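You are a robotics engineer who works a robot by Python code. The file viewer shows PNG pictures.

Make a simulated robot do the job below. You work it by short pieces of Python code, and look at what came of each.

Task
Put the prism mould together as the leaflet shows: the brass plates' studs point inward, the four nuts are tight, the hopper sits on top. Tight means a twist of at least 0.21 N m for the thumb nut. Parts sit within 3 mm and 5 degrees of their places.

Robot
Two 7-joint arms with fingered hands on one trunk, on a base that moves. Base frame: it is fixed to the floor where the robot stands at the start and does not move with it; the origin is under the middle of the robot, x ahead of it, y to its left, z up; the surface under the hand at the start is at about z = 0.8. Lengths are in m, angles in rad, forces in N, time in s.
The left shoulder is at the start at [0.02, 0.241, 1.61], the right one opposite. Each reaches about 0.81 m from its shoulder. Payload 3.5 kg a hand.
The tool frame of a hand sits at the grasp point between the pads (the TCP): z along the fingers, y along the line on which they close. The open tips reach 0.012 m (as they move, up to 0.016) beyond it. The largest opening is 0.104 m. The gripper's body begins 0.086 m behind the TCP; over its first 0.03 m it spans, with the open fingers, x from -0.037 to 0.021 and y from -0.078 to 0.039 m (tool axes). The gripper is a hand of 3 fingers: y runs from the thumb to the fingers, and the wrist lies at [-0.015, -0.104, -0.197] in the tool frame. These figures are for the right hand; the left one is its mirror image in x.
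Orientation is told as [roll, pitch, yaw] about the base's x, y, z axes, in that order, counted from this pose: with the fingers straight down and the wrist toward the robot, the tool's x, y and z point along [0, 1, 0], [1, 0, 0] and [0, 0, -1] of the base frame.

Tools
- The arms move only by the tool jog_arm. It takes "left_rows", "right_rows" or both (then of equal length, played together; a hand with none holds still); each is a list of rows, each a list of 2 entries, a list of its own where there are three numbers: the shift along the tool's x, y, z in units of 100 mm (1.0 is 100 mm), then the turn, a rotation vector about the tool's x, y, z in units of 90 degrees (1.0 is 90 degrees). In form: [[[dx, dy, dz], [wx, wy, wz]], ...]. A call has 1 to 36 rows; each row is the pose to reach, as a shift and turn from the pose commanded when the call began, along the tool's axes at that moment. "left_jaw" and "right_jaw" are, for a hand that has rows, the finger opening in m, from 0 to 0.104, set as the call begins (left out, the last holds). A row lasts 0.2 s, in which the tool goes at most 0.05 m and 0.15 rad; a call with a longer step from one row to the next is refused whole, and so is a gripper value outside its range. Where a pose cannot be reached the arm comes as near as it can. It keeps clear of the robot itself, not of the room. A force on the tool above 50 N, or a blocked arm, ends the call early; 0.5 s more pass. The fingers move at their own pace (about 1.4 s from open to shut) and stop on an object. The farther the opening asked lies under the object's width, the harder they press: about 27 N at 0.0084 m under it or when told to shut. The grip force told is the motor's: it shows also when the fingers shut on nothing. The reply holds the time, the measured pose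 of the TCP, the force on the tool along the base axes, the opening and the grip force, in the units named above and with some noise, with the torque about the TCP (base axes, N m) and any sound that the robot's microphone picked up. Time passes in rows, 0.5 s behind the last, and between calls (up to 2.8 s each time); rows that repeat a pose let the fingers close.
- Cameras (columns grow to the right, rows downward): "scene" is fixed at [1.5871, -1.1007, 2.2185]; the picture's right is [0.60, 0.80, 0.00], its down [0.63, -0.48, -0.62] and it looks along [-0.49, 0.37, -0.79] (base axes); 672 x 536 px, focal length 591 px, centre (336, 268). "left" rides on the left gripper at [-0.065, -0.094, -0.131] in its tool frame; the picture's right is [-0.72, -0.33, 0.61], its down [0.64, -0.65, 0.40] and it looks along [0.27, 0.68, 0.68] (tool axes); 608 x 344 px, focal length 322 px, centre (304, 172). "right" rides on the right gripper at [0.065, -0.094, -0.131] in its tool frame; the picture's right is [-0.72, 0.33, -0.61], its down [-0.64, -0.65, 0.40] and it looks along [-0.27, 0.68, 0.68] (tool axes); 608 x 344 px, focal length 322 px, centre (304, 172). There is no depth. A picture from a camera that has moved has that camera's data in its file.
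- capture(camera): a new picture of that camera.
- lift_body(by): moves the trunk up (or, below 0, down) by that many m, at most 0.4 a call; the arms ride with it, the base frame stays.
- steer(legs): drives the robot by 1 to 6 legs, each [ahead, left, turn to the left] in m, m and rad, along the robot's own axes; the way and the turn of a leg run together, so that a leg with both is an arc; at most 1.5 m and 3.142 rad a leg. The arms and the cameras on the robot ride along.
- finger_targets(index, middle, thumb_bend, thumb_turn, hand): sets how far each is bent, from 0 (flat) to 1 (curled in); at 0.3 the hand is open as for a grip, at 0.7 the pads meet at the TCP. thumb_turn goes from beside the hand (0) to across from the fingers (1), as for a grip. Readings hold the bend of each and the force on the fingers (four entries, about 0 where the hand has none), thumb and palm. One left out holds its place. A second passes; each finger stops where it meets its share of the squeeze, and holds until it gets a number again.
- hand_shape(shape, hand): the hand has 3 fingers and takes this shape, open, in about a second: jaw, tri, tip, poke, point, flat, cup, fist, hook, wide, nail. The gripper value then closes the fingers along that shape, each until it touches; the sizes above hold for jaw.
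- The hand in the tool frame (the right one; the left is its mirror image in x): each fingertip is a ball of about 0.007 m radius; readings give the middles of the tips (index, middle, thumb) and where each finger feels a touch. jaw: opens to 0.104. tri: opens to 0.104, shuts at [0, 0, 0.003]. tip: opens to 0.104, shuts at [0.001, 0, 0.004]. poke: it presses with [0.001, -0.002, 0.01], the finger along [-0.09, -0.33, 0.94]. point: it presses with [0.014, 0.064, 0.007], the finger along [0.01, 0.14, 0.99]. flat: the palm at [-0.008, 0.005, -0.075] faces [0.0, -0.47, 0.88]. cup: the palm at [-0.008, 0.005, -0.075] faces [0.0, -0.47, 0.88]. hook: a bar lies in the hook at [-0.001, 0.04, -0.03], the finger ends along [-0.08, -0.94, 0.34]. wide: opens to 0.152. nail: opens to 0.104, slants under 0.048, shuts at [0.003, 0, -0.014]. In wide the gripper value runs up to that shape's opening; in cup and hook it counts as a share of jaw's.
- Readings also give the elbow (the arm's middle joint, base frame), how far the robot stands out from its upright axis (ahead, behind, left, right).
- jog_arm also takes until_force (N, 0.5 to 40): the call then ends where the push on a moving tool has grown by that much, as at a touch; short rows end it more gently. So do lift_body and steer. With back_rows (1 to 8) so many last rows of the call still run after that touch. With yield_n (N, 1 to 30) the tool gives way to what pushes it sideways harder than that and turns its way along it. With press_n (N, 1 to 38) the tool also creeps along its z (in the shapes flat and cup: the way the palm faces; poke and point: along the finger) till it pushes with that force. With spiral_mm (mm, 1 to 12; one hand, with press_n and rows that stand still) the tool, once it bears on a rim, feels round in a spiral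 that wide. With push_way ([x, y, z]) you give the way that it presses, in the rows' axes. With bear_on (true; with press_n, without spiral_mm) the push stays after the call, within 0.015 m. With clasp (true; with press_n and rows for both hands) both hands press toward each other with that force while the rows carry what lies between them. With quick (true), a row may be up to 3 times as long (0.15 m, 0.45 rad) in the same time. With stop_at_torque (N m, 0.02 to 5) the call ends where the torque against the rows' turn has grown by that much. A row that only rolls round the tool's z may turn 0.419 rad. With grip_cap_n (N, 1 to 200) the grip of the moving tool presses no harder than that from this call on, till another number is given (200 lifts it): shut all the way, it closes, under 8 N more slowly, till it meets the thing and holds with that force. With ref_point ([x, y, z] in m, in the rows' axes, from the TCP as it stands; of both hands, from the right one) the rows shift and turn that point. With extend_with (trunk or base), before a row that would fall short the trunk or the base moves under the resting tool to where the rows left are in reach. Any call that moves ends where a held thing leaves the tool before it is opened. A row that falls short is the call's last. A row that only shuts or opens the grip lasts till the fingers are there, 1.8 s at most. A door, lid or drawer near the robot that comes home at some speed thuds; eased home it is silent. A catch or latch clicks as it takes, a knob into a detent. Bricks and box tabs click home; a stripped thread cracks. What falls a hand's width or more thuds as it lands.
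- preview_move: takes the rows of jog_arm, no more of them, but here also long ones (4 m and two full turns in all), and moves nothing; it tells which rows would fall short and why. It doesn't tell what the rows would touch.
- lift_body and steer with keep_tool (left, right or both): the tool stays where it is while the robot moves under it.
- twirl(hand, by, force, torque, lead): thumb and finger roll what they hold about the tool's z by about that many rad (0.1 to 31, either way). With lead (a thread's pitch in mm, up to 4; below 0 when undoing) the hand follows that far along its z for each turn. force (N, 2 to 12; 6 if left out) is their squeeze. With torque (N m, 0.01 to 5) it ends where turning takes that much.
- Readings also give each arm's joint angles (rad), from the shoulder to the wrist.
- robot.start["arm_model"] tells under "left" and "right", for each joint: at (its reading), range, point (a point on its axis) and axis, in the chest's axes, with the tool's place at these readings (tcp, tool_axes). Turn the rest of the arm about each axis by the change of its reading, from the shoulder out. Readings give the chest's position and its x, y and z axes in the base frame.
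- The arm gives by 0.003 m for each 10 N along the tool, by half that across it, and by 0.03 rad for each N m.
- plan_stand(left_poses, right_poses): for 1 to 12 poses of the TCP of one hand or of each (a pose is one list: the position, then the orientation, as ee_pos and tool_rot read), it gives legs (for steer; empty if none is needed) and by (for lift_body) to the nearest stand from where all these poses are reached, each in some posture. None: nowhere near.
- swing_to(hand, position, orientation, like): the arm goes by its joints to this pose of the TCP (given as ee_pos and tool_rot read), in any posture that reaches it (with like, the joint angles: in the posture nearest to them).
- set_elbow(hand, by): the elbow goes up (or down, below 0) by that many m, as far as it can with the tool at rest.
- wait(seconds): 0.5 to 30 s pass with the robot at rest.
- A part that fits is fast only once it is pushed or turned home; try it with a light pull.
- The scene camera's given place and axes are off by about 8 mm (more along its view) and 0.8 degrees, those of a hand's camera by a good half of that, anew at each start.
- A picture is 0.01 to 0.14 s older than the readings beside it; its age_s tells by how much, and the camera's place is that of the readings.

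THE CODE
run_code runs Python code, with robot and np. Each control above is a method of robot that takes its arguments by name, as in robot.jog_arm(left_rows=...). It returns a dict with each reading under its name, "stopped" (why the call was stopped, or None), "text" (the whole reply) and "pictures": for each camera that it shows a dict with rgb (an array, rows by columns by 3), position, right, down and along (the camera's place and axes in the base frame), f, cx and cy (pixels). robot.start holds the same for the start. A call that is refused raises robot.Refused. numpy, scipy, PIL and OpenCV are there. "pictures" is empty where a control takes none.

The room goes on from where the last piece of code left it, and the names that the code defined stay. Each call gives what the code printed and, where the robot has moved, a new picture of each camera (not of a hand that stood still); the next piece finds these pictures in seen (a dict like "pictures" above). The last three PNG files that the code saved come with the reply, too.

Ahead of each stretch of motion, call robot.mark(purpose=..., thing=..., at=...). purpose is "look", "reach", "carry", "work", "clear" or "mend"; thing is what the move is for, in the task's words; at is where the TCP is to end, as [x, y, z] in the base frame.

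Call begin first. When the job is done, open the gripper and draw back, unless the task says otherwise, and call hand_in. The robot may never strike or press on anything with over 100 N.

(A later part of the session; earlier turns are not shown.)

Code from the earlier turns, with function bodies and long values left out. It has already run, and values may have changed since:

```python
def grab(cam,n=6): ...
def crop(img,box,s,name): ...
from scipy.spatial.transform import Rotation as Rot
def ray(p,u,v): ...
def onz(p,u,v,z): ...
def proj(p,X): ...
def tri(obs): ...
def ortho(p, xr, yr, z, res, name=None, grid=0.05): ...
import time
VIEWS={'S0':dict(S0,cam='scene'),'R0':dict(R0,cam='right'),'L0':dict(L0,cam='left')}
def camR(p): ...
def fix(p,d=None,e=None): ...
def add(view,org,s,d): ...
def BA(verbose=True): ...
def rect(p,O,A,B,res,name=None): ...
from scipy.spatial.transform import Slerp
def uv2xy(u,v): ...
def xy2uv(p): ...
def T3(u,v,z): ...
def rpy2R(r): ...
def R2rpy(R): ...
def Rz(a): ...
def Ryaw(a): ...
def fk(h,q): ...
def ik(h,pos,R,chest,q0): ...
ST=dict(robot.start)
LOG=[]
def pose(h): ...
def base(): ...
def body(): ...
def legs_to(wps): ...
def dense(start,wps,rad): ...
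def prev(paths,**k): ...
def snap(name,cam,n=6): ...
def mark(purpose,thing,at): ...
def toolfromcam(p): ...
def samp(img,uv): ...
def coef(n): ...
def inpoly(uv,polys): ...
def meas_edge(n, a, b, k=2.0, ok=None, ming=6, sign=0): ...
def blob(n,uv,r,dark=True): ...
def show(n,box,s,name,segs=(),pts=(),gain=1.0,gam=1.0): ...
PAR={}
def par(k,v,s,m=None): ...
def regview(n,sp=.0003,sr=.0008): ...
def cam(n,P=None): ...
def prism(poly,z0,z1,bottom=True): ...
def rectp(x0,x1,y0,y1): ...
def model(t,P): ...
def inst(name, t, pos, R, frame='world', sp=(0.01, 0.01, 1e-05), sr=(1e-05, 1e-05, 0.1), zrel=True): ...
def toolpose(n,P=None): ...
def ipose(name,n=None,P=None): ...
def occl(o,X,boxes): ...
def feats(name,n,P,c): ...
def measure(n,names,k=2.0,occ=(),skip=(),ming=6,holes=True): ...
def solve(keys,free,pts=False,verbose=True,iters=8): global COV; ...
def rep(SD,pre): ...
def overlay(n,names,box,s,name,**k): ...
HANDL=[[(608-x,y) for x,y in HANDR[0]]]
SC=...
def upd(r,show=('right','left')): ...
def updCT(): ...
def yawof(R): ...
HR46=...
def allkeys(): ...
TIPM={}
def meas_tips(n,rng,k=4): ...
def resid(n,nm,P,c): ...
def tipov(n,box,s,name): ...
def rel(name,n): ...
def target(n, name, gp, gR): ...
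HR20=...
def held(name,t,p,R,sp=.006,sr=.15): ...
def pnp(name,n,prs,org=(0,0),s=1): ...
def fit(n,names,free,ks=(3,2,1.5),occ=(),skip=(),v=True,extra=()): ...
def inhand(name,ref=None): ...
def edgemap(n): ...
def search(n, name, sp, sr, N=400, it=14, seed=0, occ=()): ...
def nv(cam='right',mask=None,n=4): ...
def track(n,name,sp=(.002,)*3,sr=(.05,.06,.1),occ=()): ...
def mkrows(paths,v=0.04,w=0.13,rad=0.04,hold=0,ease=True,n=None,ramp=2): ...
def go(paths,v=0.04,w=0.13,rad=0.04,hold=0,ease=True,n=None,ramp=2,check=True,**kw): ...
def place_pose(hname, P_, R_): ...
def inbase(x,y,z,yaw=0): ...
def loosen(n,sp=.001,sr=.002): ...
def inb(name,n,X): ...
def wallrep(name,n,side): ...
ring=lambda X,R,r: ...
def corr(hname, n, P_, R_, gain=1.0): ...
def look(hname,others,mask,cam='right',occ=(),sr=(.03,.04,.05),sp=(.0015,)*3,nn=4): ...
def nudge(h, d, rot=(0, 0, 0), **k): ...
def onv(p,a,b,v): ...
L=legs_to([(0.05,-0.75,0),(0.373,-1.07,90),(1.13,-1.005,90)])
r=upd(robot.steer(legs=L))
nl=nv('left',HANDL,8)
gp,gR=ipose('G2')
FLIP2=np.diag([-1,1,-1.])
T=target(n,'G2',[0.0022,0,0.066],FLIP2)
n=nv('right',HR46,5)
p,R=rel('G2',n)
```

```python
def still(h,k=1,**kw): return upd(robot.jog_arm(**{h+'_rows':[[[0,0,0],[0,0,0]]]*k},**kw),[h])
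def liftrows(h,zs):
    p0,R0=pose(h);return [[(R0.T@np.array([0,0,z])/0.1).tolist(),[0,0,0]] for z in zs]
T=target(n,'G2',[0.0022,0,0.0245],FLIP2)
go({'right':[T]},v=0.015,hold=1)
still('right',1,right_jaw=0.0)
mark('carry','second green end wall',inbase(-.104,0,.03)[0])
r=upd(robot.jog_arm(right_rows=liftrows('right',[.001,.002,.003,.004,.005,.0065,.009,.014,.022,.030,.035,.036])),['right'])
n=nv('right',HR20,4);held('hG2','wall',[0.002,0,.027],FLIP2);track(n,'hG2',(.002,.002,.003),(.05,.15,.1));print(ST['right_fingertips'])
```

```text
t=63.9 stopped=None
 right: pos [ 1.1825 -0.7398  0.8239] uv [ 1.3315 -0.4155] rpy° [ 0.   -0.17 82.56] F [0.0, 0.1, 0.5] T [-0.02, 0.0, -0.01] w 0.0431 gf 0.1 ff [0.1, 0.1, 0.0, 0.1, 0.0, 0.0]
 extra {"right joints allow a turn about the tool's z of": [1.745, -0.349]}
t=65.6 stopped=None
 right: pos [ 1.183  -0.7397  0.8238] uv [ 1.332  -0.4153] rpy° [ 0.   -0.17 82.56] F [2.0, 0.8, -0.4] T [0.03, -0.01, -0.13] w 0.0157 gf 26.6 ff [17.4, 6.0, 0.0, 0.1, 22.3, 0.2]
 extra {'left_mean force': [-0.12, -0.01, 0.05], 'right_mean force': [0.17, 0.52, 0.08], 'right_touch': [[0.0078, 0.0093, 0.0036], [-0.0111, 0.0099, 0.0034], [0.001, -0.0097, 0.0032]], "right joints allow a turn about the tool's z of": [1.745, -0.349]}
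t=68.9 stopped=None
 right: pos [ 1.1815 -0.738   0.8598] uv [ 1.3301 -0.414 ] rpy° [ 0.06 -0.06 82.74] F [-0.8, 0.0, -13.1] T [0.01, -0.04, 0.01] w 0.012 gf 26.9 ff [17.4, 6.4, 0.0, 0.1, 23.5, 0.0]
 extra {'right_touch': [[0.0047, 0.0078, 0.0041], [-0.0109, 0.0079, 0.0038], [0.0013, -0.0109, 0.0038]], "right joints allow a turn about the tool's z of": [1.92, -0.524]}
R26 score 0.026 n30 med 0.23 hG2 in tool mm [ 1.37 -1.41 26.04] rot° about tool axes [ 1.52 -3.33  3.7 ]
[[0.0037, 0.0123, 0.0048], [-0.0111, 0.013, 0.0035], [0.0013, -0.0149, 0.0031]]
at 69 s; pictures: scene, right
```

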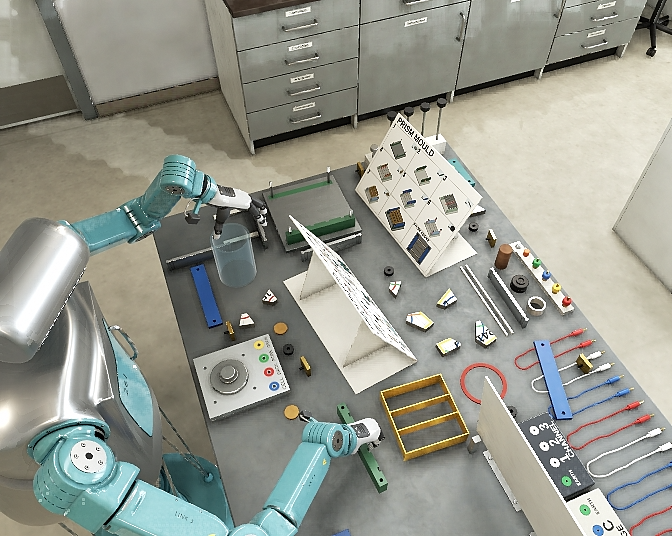

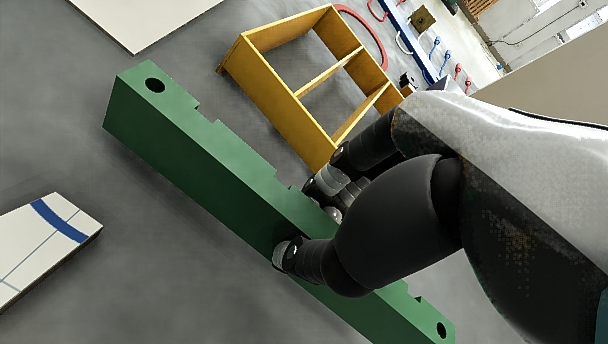

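```python
def inrobot(a,l,z,yaw=0):
    b=base();return np.array([b[0],b[1],0])+Rz(b[2])@np.array([a,l,z]),Ryaw(b[2]+np.radians(yaw))
p0,R0_=pose('right')
go({'right':[(p0+[0,0,.06],R0_),inrobot(.43,-.2,1.01)]},v=0.03,w=.03,ramp=3)
L=legs_to([(0.373,-1.08,90),(0.045,-0.75,0),(0.10,-0.24,0)]);print(L)
r=upd(robot.steer(legs=L));body()
n=nv('right',HR20,4);track(n,'hG2',(.002,.002,.003),(.05,.1,.1))
```

```text
t=71.2 stopped=None
 right: pos [ 1.1227 -0.8551  1.0123] uv [ 1.3029 -0.5422] rpy° [ 0.11  0.11 77.29] F [-0.7, -0.4, -12.1] T [-0.01, -0.05, -0.02] w 0.0118 gf 27.7 ff [15.6, 8.8, 0.0, 0.0, 23.7, 0.0]
 extra {'right_touch': [[0.0081, 0.0087, 0.0038], [-0.011, 0.0103, 0.003], [-0.0013, -0.0106, 0.0024]], "right joints allow a turn about the tool's z of": [1.571, -4.014]}
[[-0.08926213042793008, 0.7439079599731391, -0.03076707324826966], [0.0015707963267949459, 0.516791991515521, -1.5707963267948966], [0.055, 0.51, 0.0]]
t=82.3 stopped=None
 right: pos [ 0.4015 -0.5329  1.0118] uv [ 0.5236 -0.4136] rpy° [  0.11   0.29 -13.69] F [0.1, 0.3, -12.8] T [-0.04, -0.06, 0.0] w 0.0114 gf 27.1 ff [17.3, 6.3, 0.1, 0.0, 23.0, 0.0]
 left: pos [ 0.5466 -0.0843  1.151 ] uv [0.5501 0.0572] rpy° [  0.23  -0.11 -14.21] F [-0.7, 0.2, -0.7] T [0.03, -0.05, 0.03] w 0.1039 gf 0.1 ff [0.1, 0.1, 0.1, 0.0, 0.1, 0.1]
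 extra {'right_touch': [[0.0081, 0.0093, 0.0041], [-0.0114, 0.0084, 0.0028], [0.0013, -0.0112, 0.0025]], 'cut short': 'leg 2'}
base uv [ 0.0926 -0.2196] hd -13.98 chest [ 0.1203 -0.2201] 1.2919 [[0.9677, -0.2424, -0.0692], [0.243, 0.97, 0.0006], [0.067, -0.0174, 0.9976]] out [0.534, 0.24, 0.492, 0.538] trunk [-0.387, 0.367]
  right q [0.984, 0.937, -1.154, 2.297, 0.6, -1.497, 1.223] elbow [ 0.308  -0.6865] 1.1791
  left q [0.82, 0.654, -0.241, 2.196, 0.744, -2.009, 0.593] elbow [0.3213 0.2019] 1.1321
R27 score 0.028 n31 med 0.34 hG2 in tool mm [-0.87 -2.6  37.52] rot° about tool axes [ 2.64 -5.7   2.08]
at 82 s; pictures: scene, right, left
```

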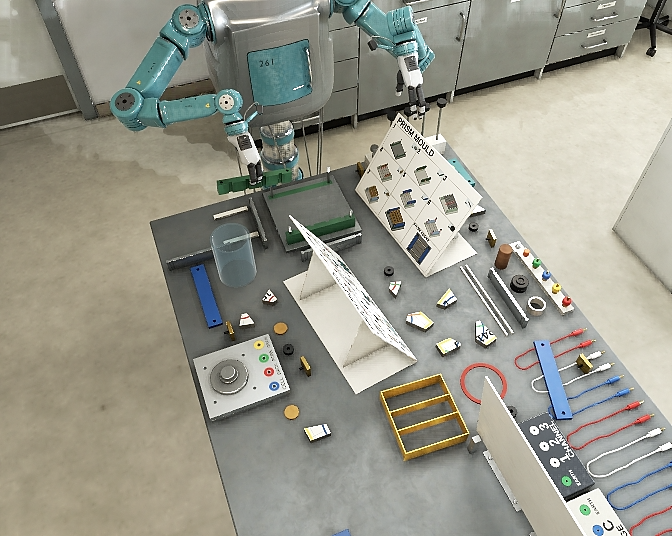

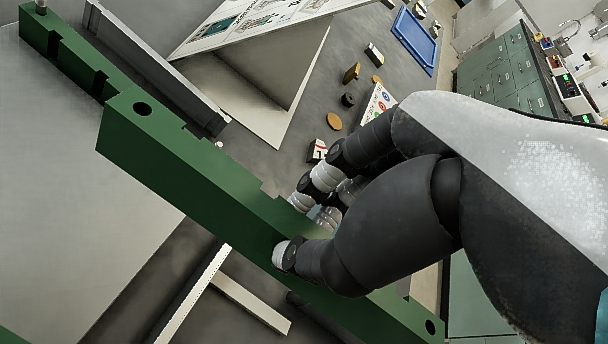

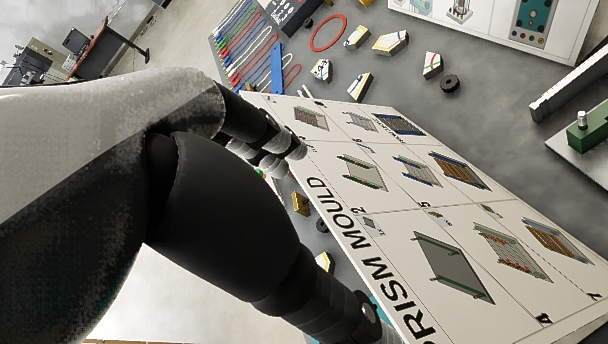

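```python
Th=place_pose('hG2',*inbase(-.104,0,.084,-np.pi/2));print(Th[0],np.degrees(R2rpy(Th[1])))
p0,R0_=pose('right')
Rm=Slerp([0,1],Rot.from_matrix([R0_,Th[1]]))(0.8).as_matrix()
go({'right':[(Th[0]+(p0-Th[0])*[.2,.2,0]+[0,0,.02],Rm),Th]},v=0.016,w=0.02,rad=0.05,ramp=5,hold=2)
n=look('hG2',['base','W1'],HR20);wallrep('hG2',n,-1)
```

```text
[ 0.3538 -0.3505  0.9348] [  5.6547  -2.7356 -14.4217]
t=86.8 stopped=None
 right: pos [ 0.3535 -0.351   0.934 ] uv [ 0.431  -0.2498] rpy° [  5.79  -2.75 -14.27] F [0.5, -0.3, -12.2] T [-0.04, -0.01, 0.02] w 0.0124 gf 26.9 ff [18.6, 6.0, 0.0, 0.0, 22.5, 0.1]
 extra {'left_mean force': [0.21, -0.06, 0.16], 'right_mean force': [0.22, -0.22, -12.47], 'right_touch': [[0.0012, 0.0099, 0.0039], [-0.009, 0.0087, 0.0034], [0.0005, -0.0107, 0.0022]], "right joints allow a turn about the tool's z of": [0.349, -1.571]}
R28 score 0.027 n30 med 0.27 hG2 in tool mm [-4.53 -3.08 38.41] rot° about tool axes [ 3.04 -8.33 10.53]
R28:base n21 med0.80 out5 | R28:W1 n36 med0.37 out0
 hole 1 off post mm [-13.48  -2.84  85.79]
 hole -1 off post mm [15.08 -5.06 78.07]
 lean of hole axis° (base x,y) [0.99 2.11]
at 87 s; pictures: scene, right
```

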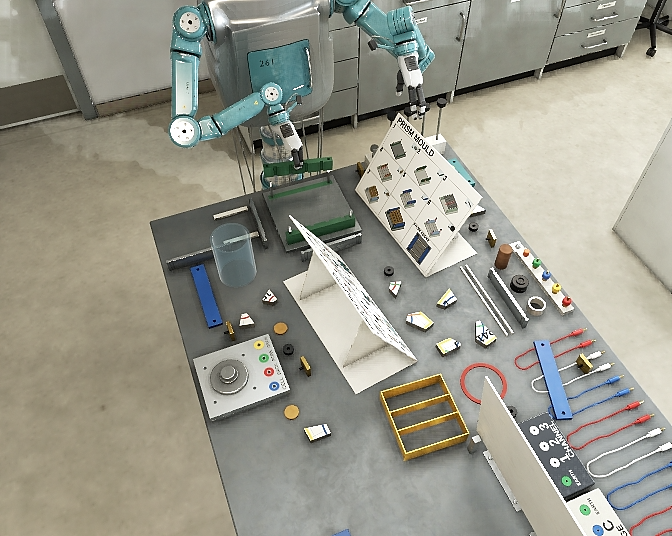

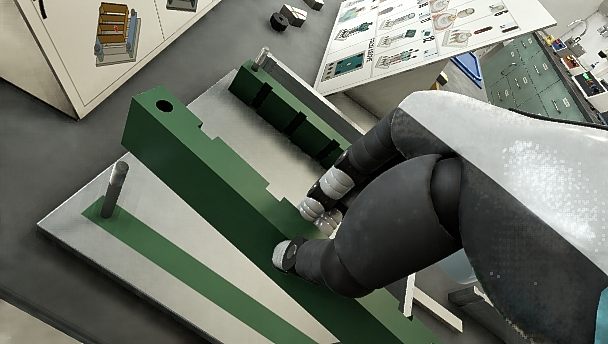

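```python
bR=ipose('base')[1];p0,R0_=pose('right')
mark('mend','second green end wall',p0+bR@[.058,0,-.082])
go({'right':[(p0+bR@[.058,0.003,0],R0_),(p0+bR@[.058,0.003,-.066],R0_)]},v=0.014,rad=0.03,ramp=3)
p0,R0_=pose('right')
go({'right':[(p0+[0,0,-.026],R0_)]},v=0.004,ramp=1,until_force=13,check=False)
n=look('hG2',['base','W1'],HR20,sr=(.05,.08,.12));wallrep('hG2',n,-1)
```

```text
t=88.4 stopped=stopped in row 6 (right hand): the held thing left the tool; the commanded pose is now the measured one
 right: pos [ 0.3983 -0.3614  0.9352] uv [ 0.477  -0.2485] rpy° [  5.79  -2.86 -14.27] F [0.1, 0.0, -0.1] T [-0.04, 0.0, 0.03] w 0.0 gf 4.7 ff [0.0, 0.0, 0.0, 0.0, 0.0, 0.0]
 extra {"right joints allow a turn about the tool's z of": [0.524, -1.396], 'stopped in row 6 (right hand)': 'the held thing left the tool; the commanded pose is now the measured one'}
t=90.4 stopped=None
 right: pos [ 0.3986 -0.3613  0.9084] uv [ 0.4772 -0.2483] rpy° [  5.79  -2.75 -14.27] F [0.4, -0.2, 0.1] T [0.01, 0.02, 0.03] w 0.0 gf 26.9 ff [0.0, 0.0, 0.0, 0.1, 0.0, 0.0]
 extra {"right joints allow a turn about the tool's z of": [1.396, -1.396]}
R29 score 0.011 n8 med 0.99 hG2 in tool mm [-13.46  -0.85  36.95] rot° about tool axes [21.54  3.85 14.85]
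R29:base n19 med0.77 out0 | R29:W1 n32 med0.62 out0
 hole 1 off post mm [26.95 -7.86 45.07]
 hole -1 off post mm [ 70.54 -14.4   70.49]
 lean of hole axis° (base x,y) [ 18.26 -11.22]
at 90 s; pictures: scene, right
```

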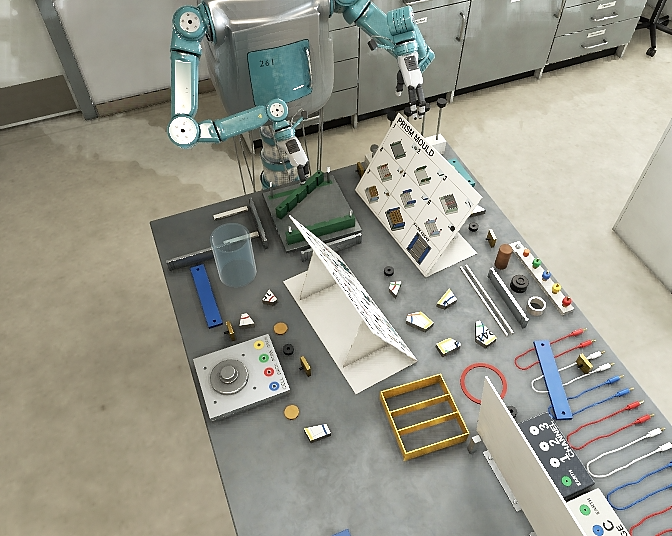

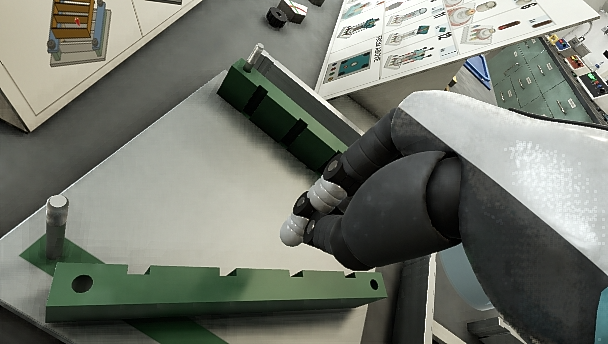

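```python
_go=go
def go(paths,**k):
    r=_go(paths,**k)
    if r.get('stopped') and not (('until_force' in k and 'changed by as much' in r['stopped']) or 'stop_at_torque' in k): raise RuntimeError(r['stopped'])
    return r
print([l for l in LOG[-2]['text'].split('\n') if 'sound' in l or 'thud' in l])
HR0=[[(276,238),(290,208),(305,188),(330,155),(395,90),(608,100),(608,344),(440,344),(440,255),(400,264),(350,275),(300,252)]]
n=nv('right',HR0,8);loosen(n,.0006,.0015);nl=nv('left',HANDL,6);loosen(nl,.0006,.0015)
inst('G2b','wall',[-.03,0,PAR['d.Hb']],Rz(np.radians(-135)),frame='base',sp=(.05,.05,1e-5),sr=(1e-5,1e-5,.5))
pnp('G2b',n,[([-.099,0,.04],(83,284)),([.099,0,.04],(373,284)),([-.111,-.01,0],(46,322))])
SD=fit(n,['base','W1','G2b'],[f'v.{n}.','o.G2b.'],ks=(4,3,2,1.5));rep(SD,['v.','o.'])
SD=fit(nl,['base','W1'],[f'v.{nl}.'],ks=(4,3,2,1.5));rep(SD,['v.','o.'])
for s in(1,-1):print(inb('G2b',n,[s*.099,0,0]))
gp,gR=ipose('G2b');print(xy2uv(gp),np.degrees(yawof(gR)-yawof(ipose('base')[1])))
overlay(n,['base','W1','G2b'],(0,30,420,344),3.5,'a.png',gam=.7)
```

```text
[]
pnp 0.9
R30:base n21 med0.74 out2 | R30:W1 n37 med0.67 out0 | R30:G2b n40 med0.35 out0
v.R30.0=-0.68±0.16, v.R30.1=-0.85±0.22, v.R30.2=-0.54±0.19, v.R30.3=-0.05±0.81, v.R30.4=-3.13±0.72, v.R30.5=-0.45±0.49, o.G2b.0=33.69±0.07, o.G2b.1=-15.81±0.09, o.G2b.5=1358.16±0.65
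L31:base n9 med0.55 out0 | L31:W1 n10 med0.87 out2
v.L31.0=0.44±0.47, v.L31.1=0.49±0.49, v.L31.2=-0.27±0.57, v.L31.3=1.63±0.98, v.L31.4=-0.51±1.01, v.L31.5=0.88±1.34
[-0.0113 -0.0958 -0.    ]
[-0.1187  0.0706 -0.    ]
[ 0.469  -0.2601] -57.18304823453654
at 90 s; pictures: a.png
```

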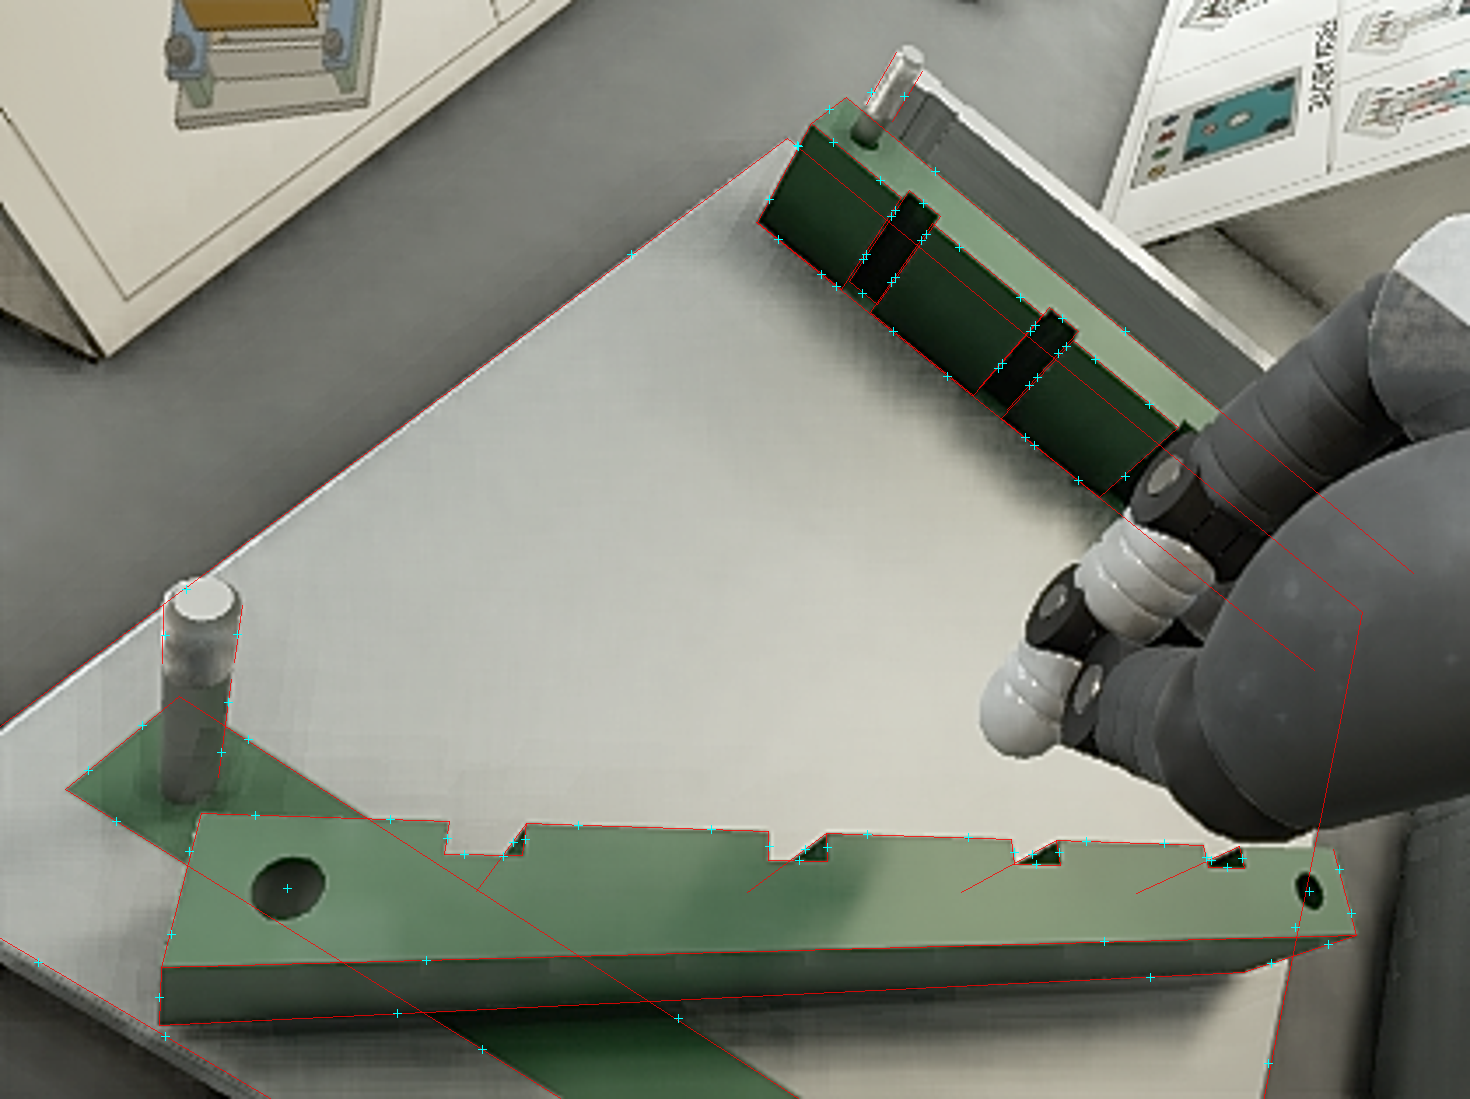

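```python
def Ry(a):return Rot.from_rotvec([0,np.radians(a),0]).as_matrix()
def Rx(a):return Rot.from_rotvec([np.radians(a),0,0]).as_matrix()
def objT(name,gp,gR):
    p,R=ipose(name);return p+R@np.array(gp),R@gR
GR2={'right':Ry(23)@FLIP2,'left':Ry(-23)@FLIP2};GX={'right':.049,'left':-.049}
pre={h:objT('G2b',[GX[h],0,.072],GR2[h]) for h in GX}
fin={h:objT('G2b',[GX[h],0,.024],GR2[h]) for h in GX}
paths={'right':[pre['right']],'left':[(T3(0.49,-0.12,1.04),Slerp([0,1],Rot.from_matrix([pose('left')[1],pre['left'][1]]))(0.6).as_matrix()),pre['left']]}
r=prev(paths)
def twoT(P_,R_):return {h:(P_+R_@np.array([GX[h],0,.024]),R_@GR2[h]) for h in GX}
gp,gR=ipose('G2b');seq=[twoT(gp,gR),twoT(gp+[0,0,.085],gR),twoT(*inbase(-.104,0,.085,-np.pi/2)),twoT(*inbase(-.104,0,0,-np.pi/2))]
def prevseq(paths):
    rows={}
    for h,w in paths.items():
        p0,Ra=pose(h);rows[h+'_rows']=[[(Ra.T@(p-p0)/0.1).tolist(),(Rot.from_matrix(Ra.T@R).as_rotvec()/(np.pi/2)).tolist()] for p,R in w]
    print(robot.preview_move(**rows)['text'])
prevseq({'right':[pre['right'],pre['right']]+[s['right'] for s in seq],'left':paths['left']+[s['left'] for s in seq]})
```

```text
12 rows: every row is in reach
left fingertips at the last pose, as now bent (base frame): [[0.432, -0.314, 0.886], [0.428, -0.299, 0.878], [0.318, -0.342, 0.884]]
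right fingertips at the last pose, as now bent (base frame): [[0.396, -0.414, 0.887], [0.413, -0.423, 0.876], [0.408, -0.42, 0.885]]
every row is in reach
left fingertips at the last pose, as now bent (base frame): [[0.422, -0.324, 0.838], [0.427, -0.31, 0.83], [0.311, -0.285, 0.836]]
right fingertips at the last pose, as now bent (base frame): [[0.337, -0.388, 0.839], [0.347, -0.405, 0.828], [0.344, -0.4, 0.837]]
at 90 s; pictures: scene
```

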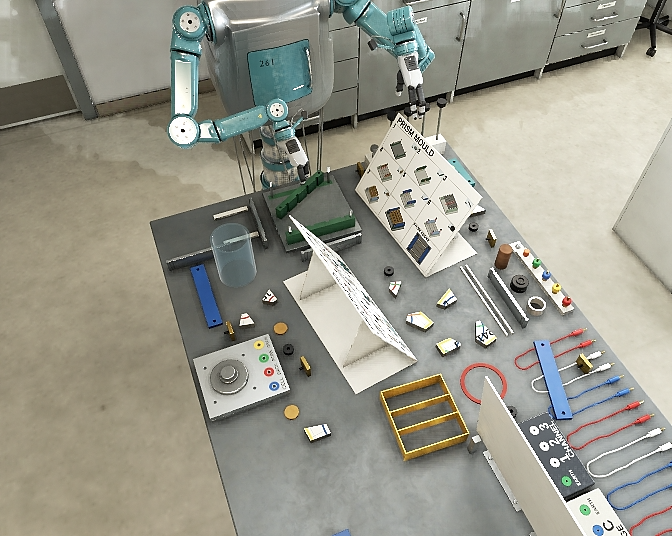

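```python
mark('mend','second green end wall',fin['right'][0])
paths={'right':[(pre['right'][0]+[0,0,.015],pre['right'][1]),pre['right']],'left':[paths['left'][0],(pre['left'][0]+[0,0,.045],pre['left'][1]),pre['left']]}
go(paths,v=0.035,w=.09,hold=1,right_jaw=0.044,left_jaw=0.044);body()
HL46=[[(608-x,y) for x,y in HR46[0]]];HL20=[[(608-x,y) for x,y in HR20[0]]]
n=nv('right',HR46,6);nl=nv('left',HL46,6)
overlay(n,['base','W1','G2b'],(0,0,608,344),2.4,'a.png',gam=.7);overlay(nl,['base','W1','G2b'],(0,0,608,344),2.4,'b.png',gam=.7)
```

```text
t=94.3 stopped=None
 right: pos [ 0.4026 -0.4184  0.8857] uv [ 0.4956 -0.3025] rpy° [23.2   0.   16.21] F [0.2, -0.4, 0.0] T [0.02, 0.03, 0.02] w 0.0403 gf 0.0 ff [0.0, 0.0, 0.0, 0.0, 0.1, 0.1]
 left: pos [ 0.3747 -0.3244  0.8859] uv [ 0.4448 -0.2187] rpy° [-23.15   0.    16.39] F [0.2, 0.0, 0.3] T [0.03, 0.0, -0.04] w 0.0432 gf 0.0 ff [0.1, 0.0, 0.1, 0.1, 0.0, 0.1]
 extra {"left joints allow a turn about the tool's z of": [6.283, -0.698], "right joints allow a turn about the tool's z of": [2.618, -0.175]}
base uv [ 0.0926 -0.2194] hd -13.98 chest [ 0.1203 -0.2185] 1.2926 [[0.9678, -0.2425, -0.0681], [0.243, 0.97, 0.0], [0.0661, -0.0166, 0.9977]] out [0.47, 0.24, 0.356, 0.509] trunk [-0.388, 0.367]
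  right q [0.948, 0.834, -1.506, 1.885, 0.84, -0.56, 0.815] elbow [ 0.3175 -0.6646] 1.1502
  left q [0.449, 0.271, -1.328, 2.014, -0.3, -1.693, 1.953] elbow [0.2513 0.074 ] 1.0199
at 94 s; pictures: scene, right, left, a.png, b.png
```

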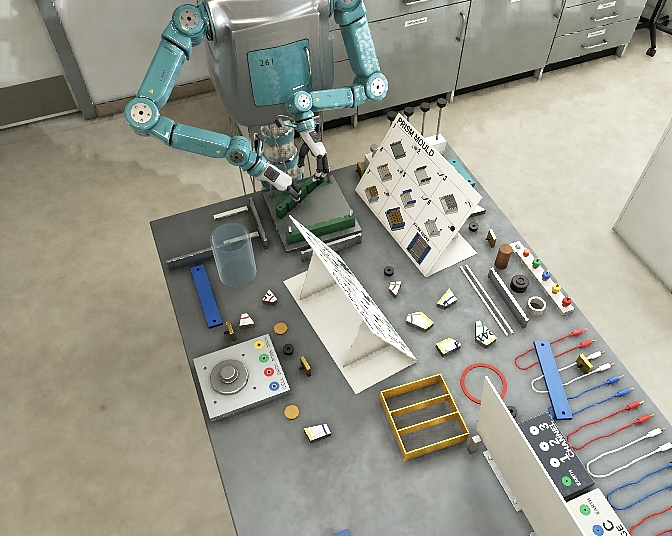

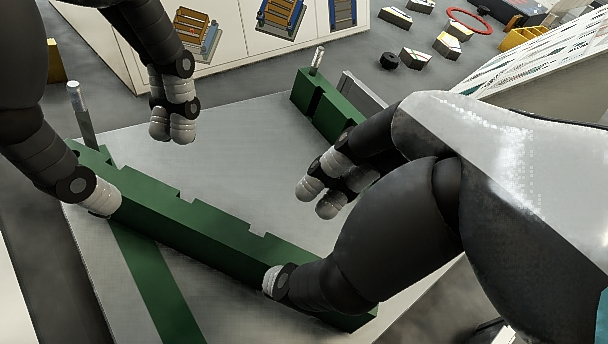

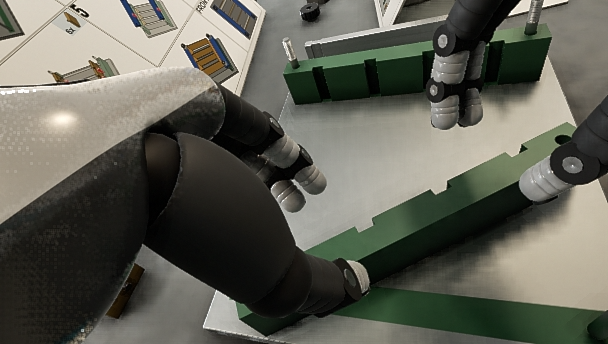

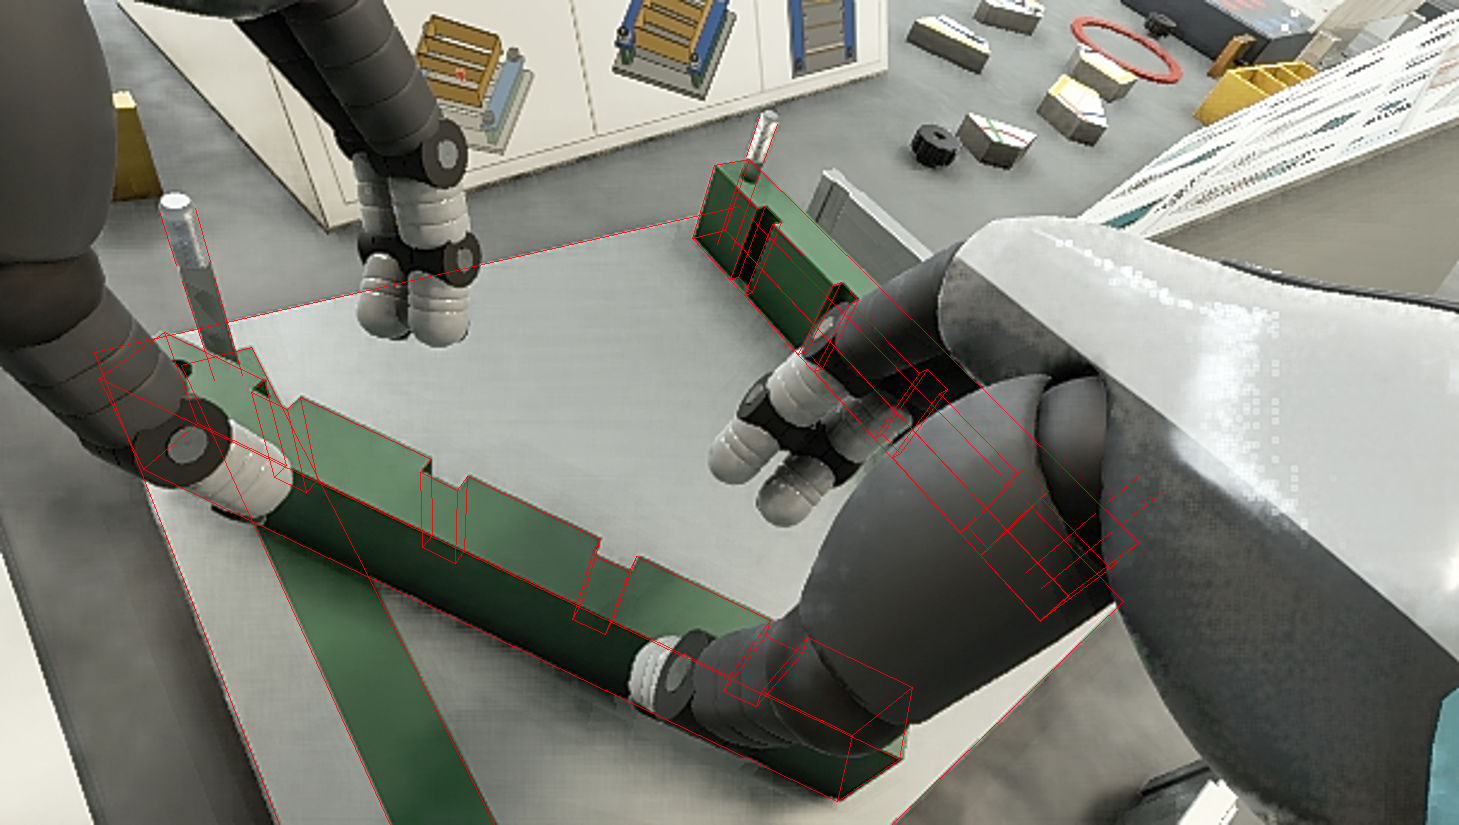

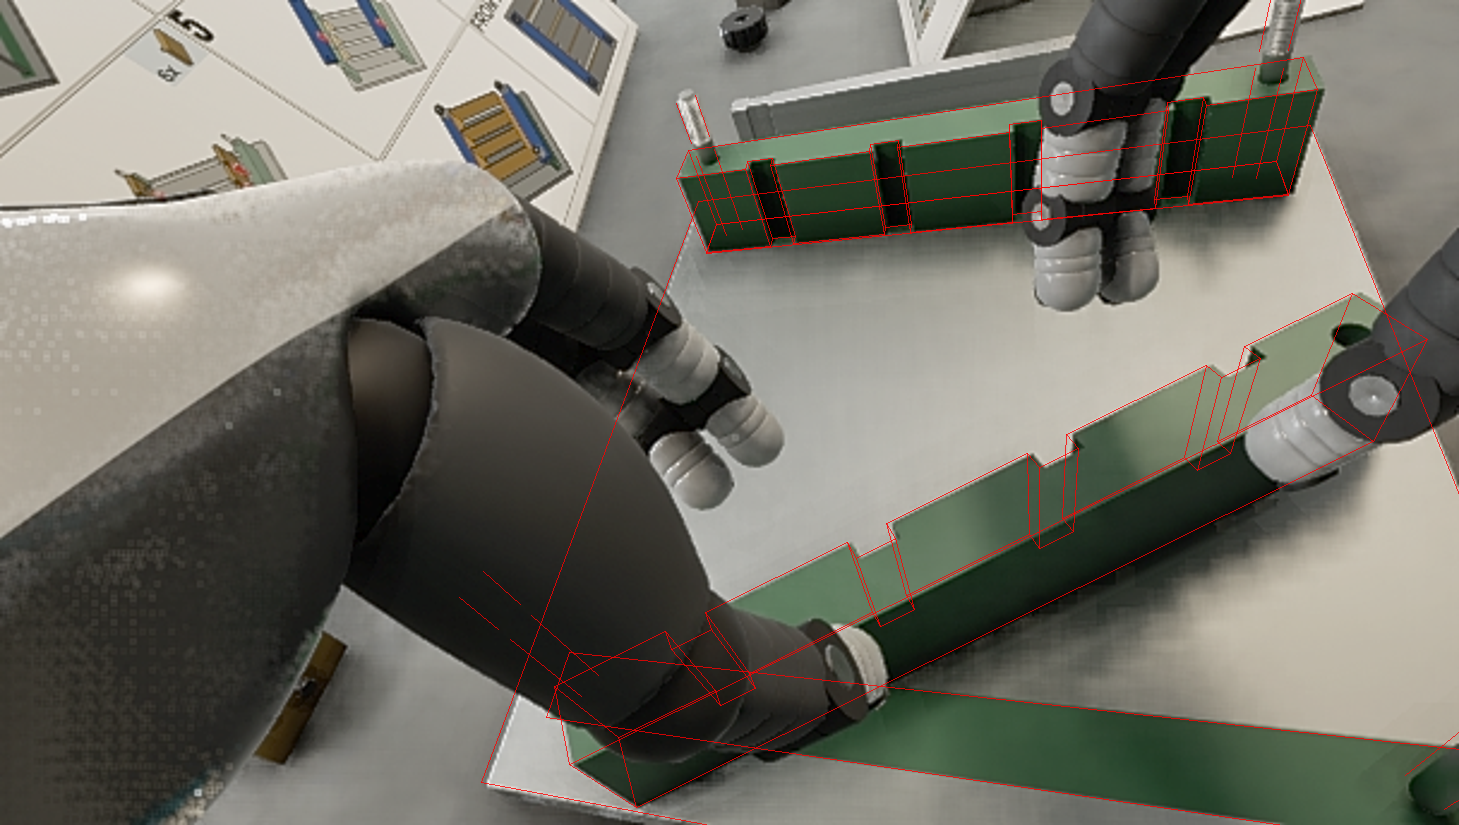

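```python
OTH_R=[[(0,0),(50,0),(48,130),(85,160),(125,190),(120,220),(60,205),(0,152)],[(95,0),(165,0),(200,55),(203,145),(145,145),(140,70)]]
VIEWS[n]['mask']=HR46+OTH_R;VIEWS[nl]['mask']=HL46+[[(608-x,y) for x,y in p] for p in OTH_R]+[[(425,0),(520,0),(488,50),(488,130),(425,133)]]
for m in(n,nl):
    SC[m]=['base','W1','G2b'];fit(m,SC[m],[f'v.{m}.'],ks=(3,2,1.5))
SC['R30']=['base','W1','G2b'];SC['L31']=['base','W1']
meas_tips(n,{0:(70,200),1:(60,200)},2.5);meas_tips(nl,{0:(-20,110),1:(-20,120)},2.5)
TIPM.pop('L1');TK=[(k,'tips') for k in TIPM]
t=time.time();SD=solve(allkeys()+TK,['d.','c.','o.','v.'],pts=True,verbose=False,iters=5);print(time.time()-t);rep(SD,['d.','c.r','c.l','v.'+n,'v.'+nl]);updCT()
tipov(nl,(260,140,380,310),5,'a.png')
T={h:target(m,'G2b',[GX[h],0,.024],GR2[h]) for h,m in(('right',n),('left',nl))}
for h in T:print(h,(T[h][0]-fin[h][0])*1000)
go({h:[T[h]] for h in T},v=0.015,hold=1)
Z=[[[0,0,0],[0,0,0]]]
r=upd(robot.jog_arm(right_rows=Z,left_rows=Z,right_jaw=0.0,left_jaw=0.0))
```

```text
R32:base n20 med1.06 out1 | R32:W1 n20 med0.47 out0 | R32:G2b n27 med0.50 out1
L33:base n18 med1.93 out6 | L33:W1 n45 med0.41 out3 | L33:G2b n27 med0.27 out0
4.643287181854248
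d.zt=800.19±0.37, d.Lw=221.76±0.13, d.Ww=19.91±0.04, d.Hw=39.99±0.06, d.Hs=198.09±0.11, d.Pw=50.03±0.02, d.Sw=10.75±0.04, d.Sd=4.91±0.05, d.Ld=196.04±0.26, d.Wd=9.90±0.06, d.Hd=39.54±0.11, d.G0=78.74±0.15, d.G1=90.55±0.15, d.Gd=1.97±0.07, d.Lb=268.46±0.19, d.Wb=249.18±0.16, d.Hb=13.34±0.15, d.Ps=208.04±0.15, d.Pr=3.80±0.04, d.Lk=42.24±0.33, d.Wk=9.84±0.14, d.Hk=38.69±0.32, d.Lu=224.77±2.09, d.Wu=38.69±0.51, d.Hu=6.17±1.12, d.Ou=0.29±0.32, c.right.0=-1.27±0.19, c.right.1=0.17±0.19, c.right.2=-4.21±0.41, c.right.3=-0.02±0.65, c.right.4=-5.65±0.65, c.right.5=3.73±0.58, c.left.0=-4.95±0.31, c.left.1=5.74±0.30, c.left.2=11.33±0.50, c.left.3=-0.87±0.90, c.left.4=-1.54±0.90, c.left.5=10.13±0.72, d.Ws=20.30±0.06, d.Ls=221.96±0.20, d.Tr=3.82±0.06, d.tipr=7.00±0.08, v.R32.0=-0.05±0.19, v.R32.1=0.24±0.23, v.R32.2=-0.75±0.17, v.R32.3=0.21±0.65, v.R32.4=0.73±0.59, v.R32.5=-0.12±0.56, v.L33.0=0.27±0.23, v.L33.1=0.15±0.23, v.L33.2=-0.01±0.25, v.L33.3=0.76±0.65, v.L33.4=0.20±0.63, v.L33.5=-0.23±0.63, v.R32.t00=0.15±0.21, v.R32.t01=0.03±0.28, v.R32.t02=0.06±0.31, v.R32.t10=-0.05±0.23, v.R32.t11=-0.36±0.28, v.R32.t12=0.28±0.31, v.L33.t00=-0.15±0.26, v.L33.t01=0.17±0.31, v.L33.t02=-0.06±0.34, v.L33.t10=-0.37±0.28, v.L33.t11=0.34±0.31, v.L33.t12=-0.09±0.33
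CT [ 0.065  -0.0943 -0.1313] [0.0005 0.0008 0.0006] [0.0005 0.0012 0.0011] 5
right [0.2776 0.0668 1.3039]
left [1.5489 0.2393 0.7988]
t=95.9 stopped=None
 right: pos [ 0.4016 -0.4166  0.8397] uv [ 0.4942 -0.3011] rpy° [23.03  0.   16.67] F [-0.3, 0.8, 0.5] T [0.0, 0.0, 0.0] w 0.0404 gf 0.0 ff [0.1, 0.0, 0.1, 0.0, 0.0, 0.0]
 left: pos [ 0.3757 -0.3223  0.8373] uv [ 0.4452 -0.2164] rpy° [-23.15   0.    16.39] F [0.1, 0.3, 0.1] T [-0.01, 0.0, -0.01] w 0.0432 gf 0.1 ff [0.0, 0.1, 0.1, 0.1, 0.0, 0.0]
 extra {"left joints allow a turn about the tool's z of": [6.283, -0.873], "right joints allow a turn about the tool's z of": [2.967, -0.175]}
t=97.9 stopped=None
 right: pos [ 0.4025 -0.4178  0.8384] uv [ 0.4953 -0.302 ] rpy° [23.03  0.11 16.1 ] F [2.6, -2.2, -0.3] T [-0.02, 0.11, -0.27] w 0.0113 gf 26.2 ff [21.9, 7.4, 0.0, 0.1, 26.9, 0.0]
 left: pos [ 0.3749 -0.3236  0.838 ] uv [ 0.4447 -0.2179] rpy° [-23.15   0.    16.39] F [-2.0, 0.1, 0.2] T [0.03, -0.06, 0.05] w 0.0127 gf 27.0 ff [17.2, 8.3, 0.1, 0.0, 27.6, 0.0]
 extra {'left_mean force': [-0.5, -0.02, 0.12], 'left_touch': [[-0.0061, 0.0078, 0.0039], [0.0109, 0.0085, 0.0031], [0.0001, -0.0119, 0.0022]], 'right_mean force': [1.17, -0.4, -0.1], 'right_touch': [[0.0152, 0.0077, 0.004], [-0.0112, 0.0079, 0.0039], [0.002, -0.0121, 0.0034]], "left joints allow a turn about the tool's z of": [6.283, -0.873], "right joints allow a turn about the tool's z of": [2.967, -0.175]}
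at 98 s; pictures: scene, right, left, a.png
```

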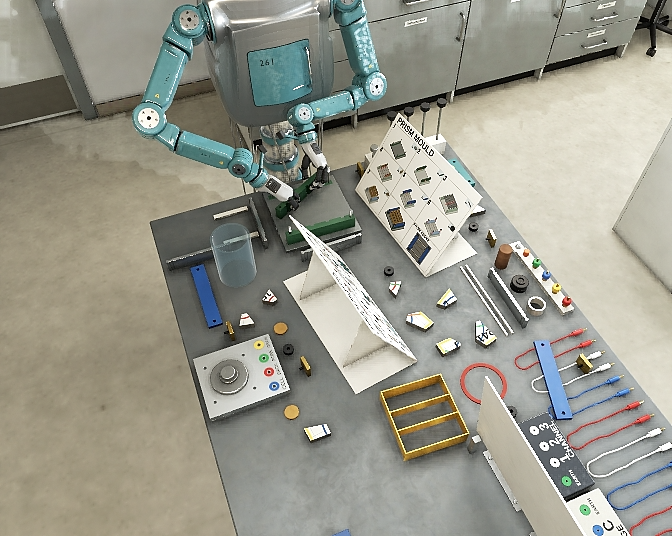

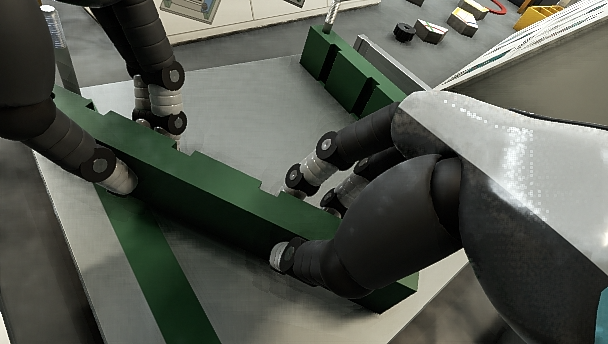

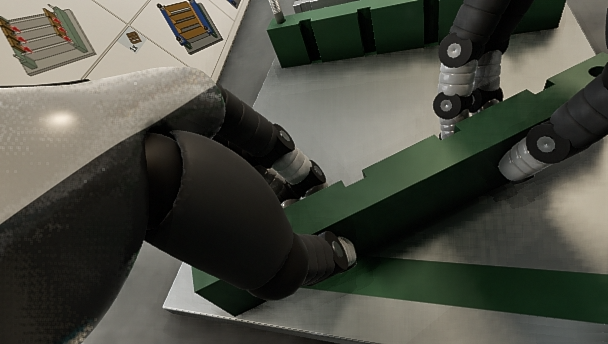

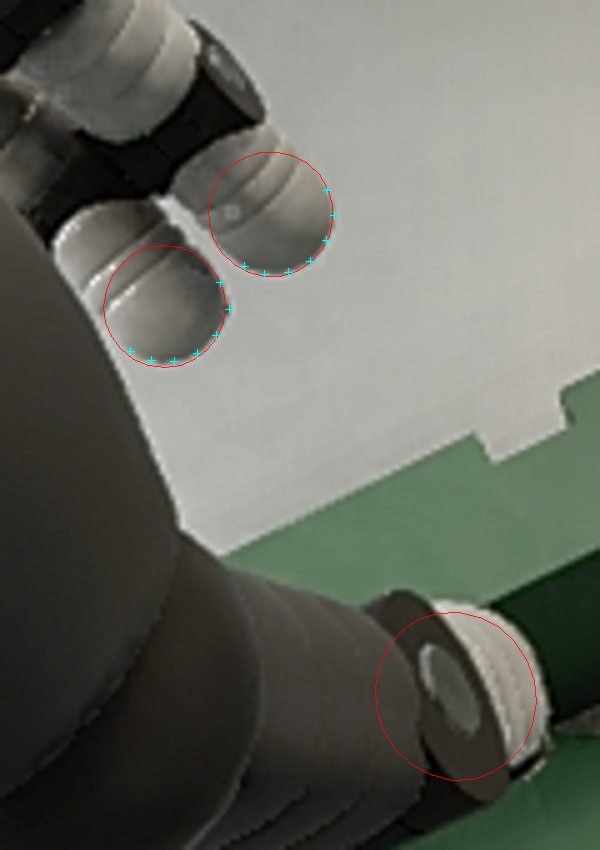

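```python
def go2(start,wps,v=0.02,w=0.06,rad=0.012,ramp=3,hold=0,check=True,**kw):
    pos,rs=dense(start,wps,rad)
    c=np.concatenate([[0],np.cumsum(np.maximum(np.linalg.norm(np.diff(pos,axis=0),axis=1)/v,(rs[1:]*rs[:-1].inv()).magnitude()/w)+1e-9)])
    prof=lambda N:np.sin(np.minimum(1,np.minimum((np.arange(N)+1)/(ramp*.7+1),(N-np.arange(N))/(ramp+1.)))*np.pi/2)**1.6
    N=1
    while prof(N).sum()<c[-1]:N+=1
    idx=np.clip(np.interp(np.cumsum(prof(N))/prof(N).sum()*c[-1],c,np.arange(len(c))),0,len(c)-1)
    pp=np.stack([np.interp(idx,np.arange(len(c)),pos[:,k]) for k in range(3)],1);rr=Slerp(np.arange(len(c)),rs)(idx).as_matrix();rows={}
    for h in('right','left'):
        p0,Ra=pose(h);L=[]
        for p,R in zip(pp,rr):
            D=R@start[1].T;L.append([(Ra.T@(p+D@(p0-start[0])-p0)/.1).tolist(),(Rot.from_matrix(Ra.T@D@Ra).as_rotvec()/(np.pi/2)).tolist()])
        rows[h+'_rows']=L+[L[-1]]*hold
    if check:
        t=robot.preview_move(**rows)['text']
        if 'every row is in reach' not in t:raise RuntimeError(t)
    r=upd(robot.jog_arm(**rows,**kw))
    if r['stopped'] and not('until_force' in kw and 'changed by as much' in r['stopped']):raise RuntimeError(r['stopped'])
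    return r
mark('carry','second green end wall',inbase(-.104,-.049,.024)[0])
g0=ipose('G2b')
go2(g0,[(g0[0]+[0,0,.092],g0[1]),inbase(-.104,0,.083,-np.pi/2)],hold=2)
OTH_R=[[(0,0),(55,0),(55,100),(105,148),(140,170),(138,198),(100,195),(30,145),(0,140)],[(90,0),(160,0),(190,70),(190,150),(130,140),(125,60)]]
M2={'right':HR20+OTH_R,'left':[[(608-x,y) for x,y in p] for p in HR20+OTH_R]}
for h in GX:held('h2'+h,'wall',-GR2[h].T@np.array([GX[h],0,.024]),GR2[h].T)
def look2():
    out={}
    for h in('right','left'):
        m=look('h2'+h,['base','W1'],M2[h],cam=h,sr=(.02,.02,.02));wallrep('h2'+h,m,-1);out[h]=m
    return out
ns=look2()
for h,f in(('right','a.png'),('left','b.png')):overlay(ns[h],['base','W1','h2'+h],(0,0,608,344),2.4,f,gam=.7)
```

```text
t=101.8 stopped=None
 right: pos [ 0.3396 -0.3938  0.9207] uv [ 0.4284 -0.2947] rpy° [ 23.15  -0.34 -15.81] F [1.5, 1.3, -6.2] T [-0.04, -0.05, 0.0] w 0.0113 gf 27.2 ff [19.0, 7.4, 0.0, 0.0, 25.5, 0.0]
 left: pos [ 0.3688 -0.3017  0.921 ] uv [ 0.4333 -0.1982] rpy° [-22.8    0.23 -16.33] F [-1.0, -1.3, -6.6] T [0.03, 0.03, -0.06] w 0.0125 gf 27.3 ff [16.1, 8.7, 0.1, 0.1, 25.6, 0.0]
 extra {'left_mean force': [-0.57, -0.98, -6.03], 'left_touch': [[-0.0057, 0.0089, 0.004], [0.0107, 0.0087, 0.0045], [0.0, -0.011, 0.0033]], 'right_mean force': [1.14, 0.66, -6.31], 'right_touch': [[0.0099, 0.0091, 0.004], [-0.0107, 0.0076, 0.0037], [0.002, -0.0118, 0.0029]], "left joints allow a turn about the tool's z of": [6.109, -0.873], "right joints allow a turn about the tool's z of": [0.873, -5.934]}
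R34 score 0.022 n24 med 0.31 h2right in tool mm [35.67 -0.24 42.69] rot° about tool axes [0.36 0.7  1.9 ]
R34:base n24 med0.46 out2 | R34:W1 n43 med0.28 out1
 hole 1 off post mm [-2.63  0.1  79.98]
 hole -1 off post mm [ 1.37  0.04 83.  ]
 lean of hole axis° (base x,y) [ 0.69 -0.89]
L35 score 0.021 n21 med 0.37 h2left in tool mm [-34.48  -1.64  42.91] rot° about tool axes [0.92 0.56 0.98]
L35:base n26 med0.75 out0 | L35:W1 n45 med0.24 out2
 hole 1 off post mm [-2.94  0.43 80.21]
 hole -1 off post mm [ 1.58  0.37 82.4 ]
 lean of hole axis° (base x,y) [ 0.6  -0.65]
at 102 s; pictures: scene, right, left, a.png, b.png
```

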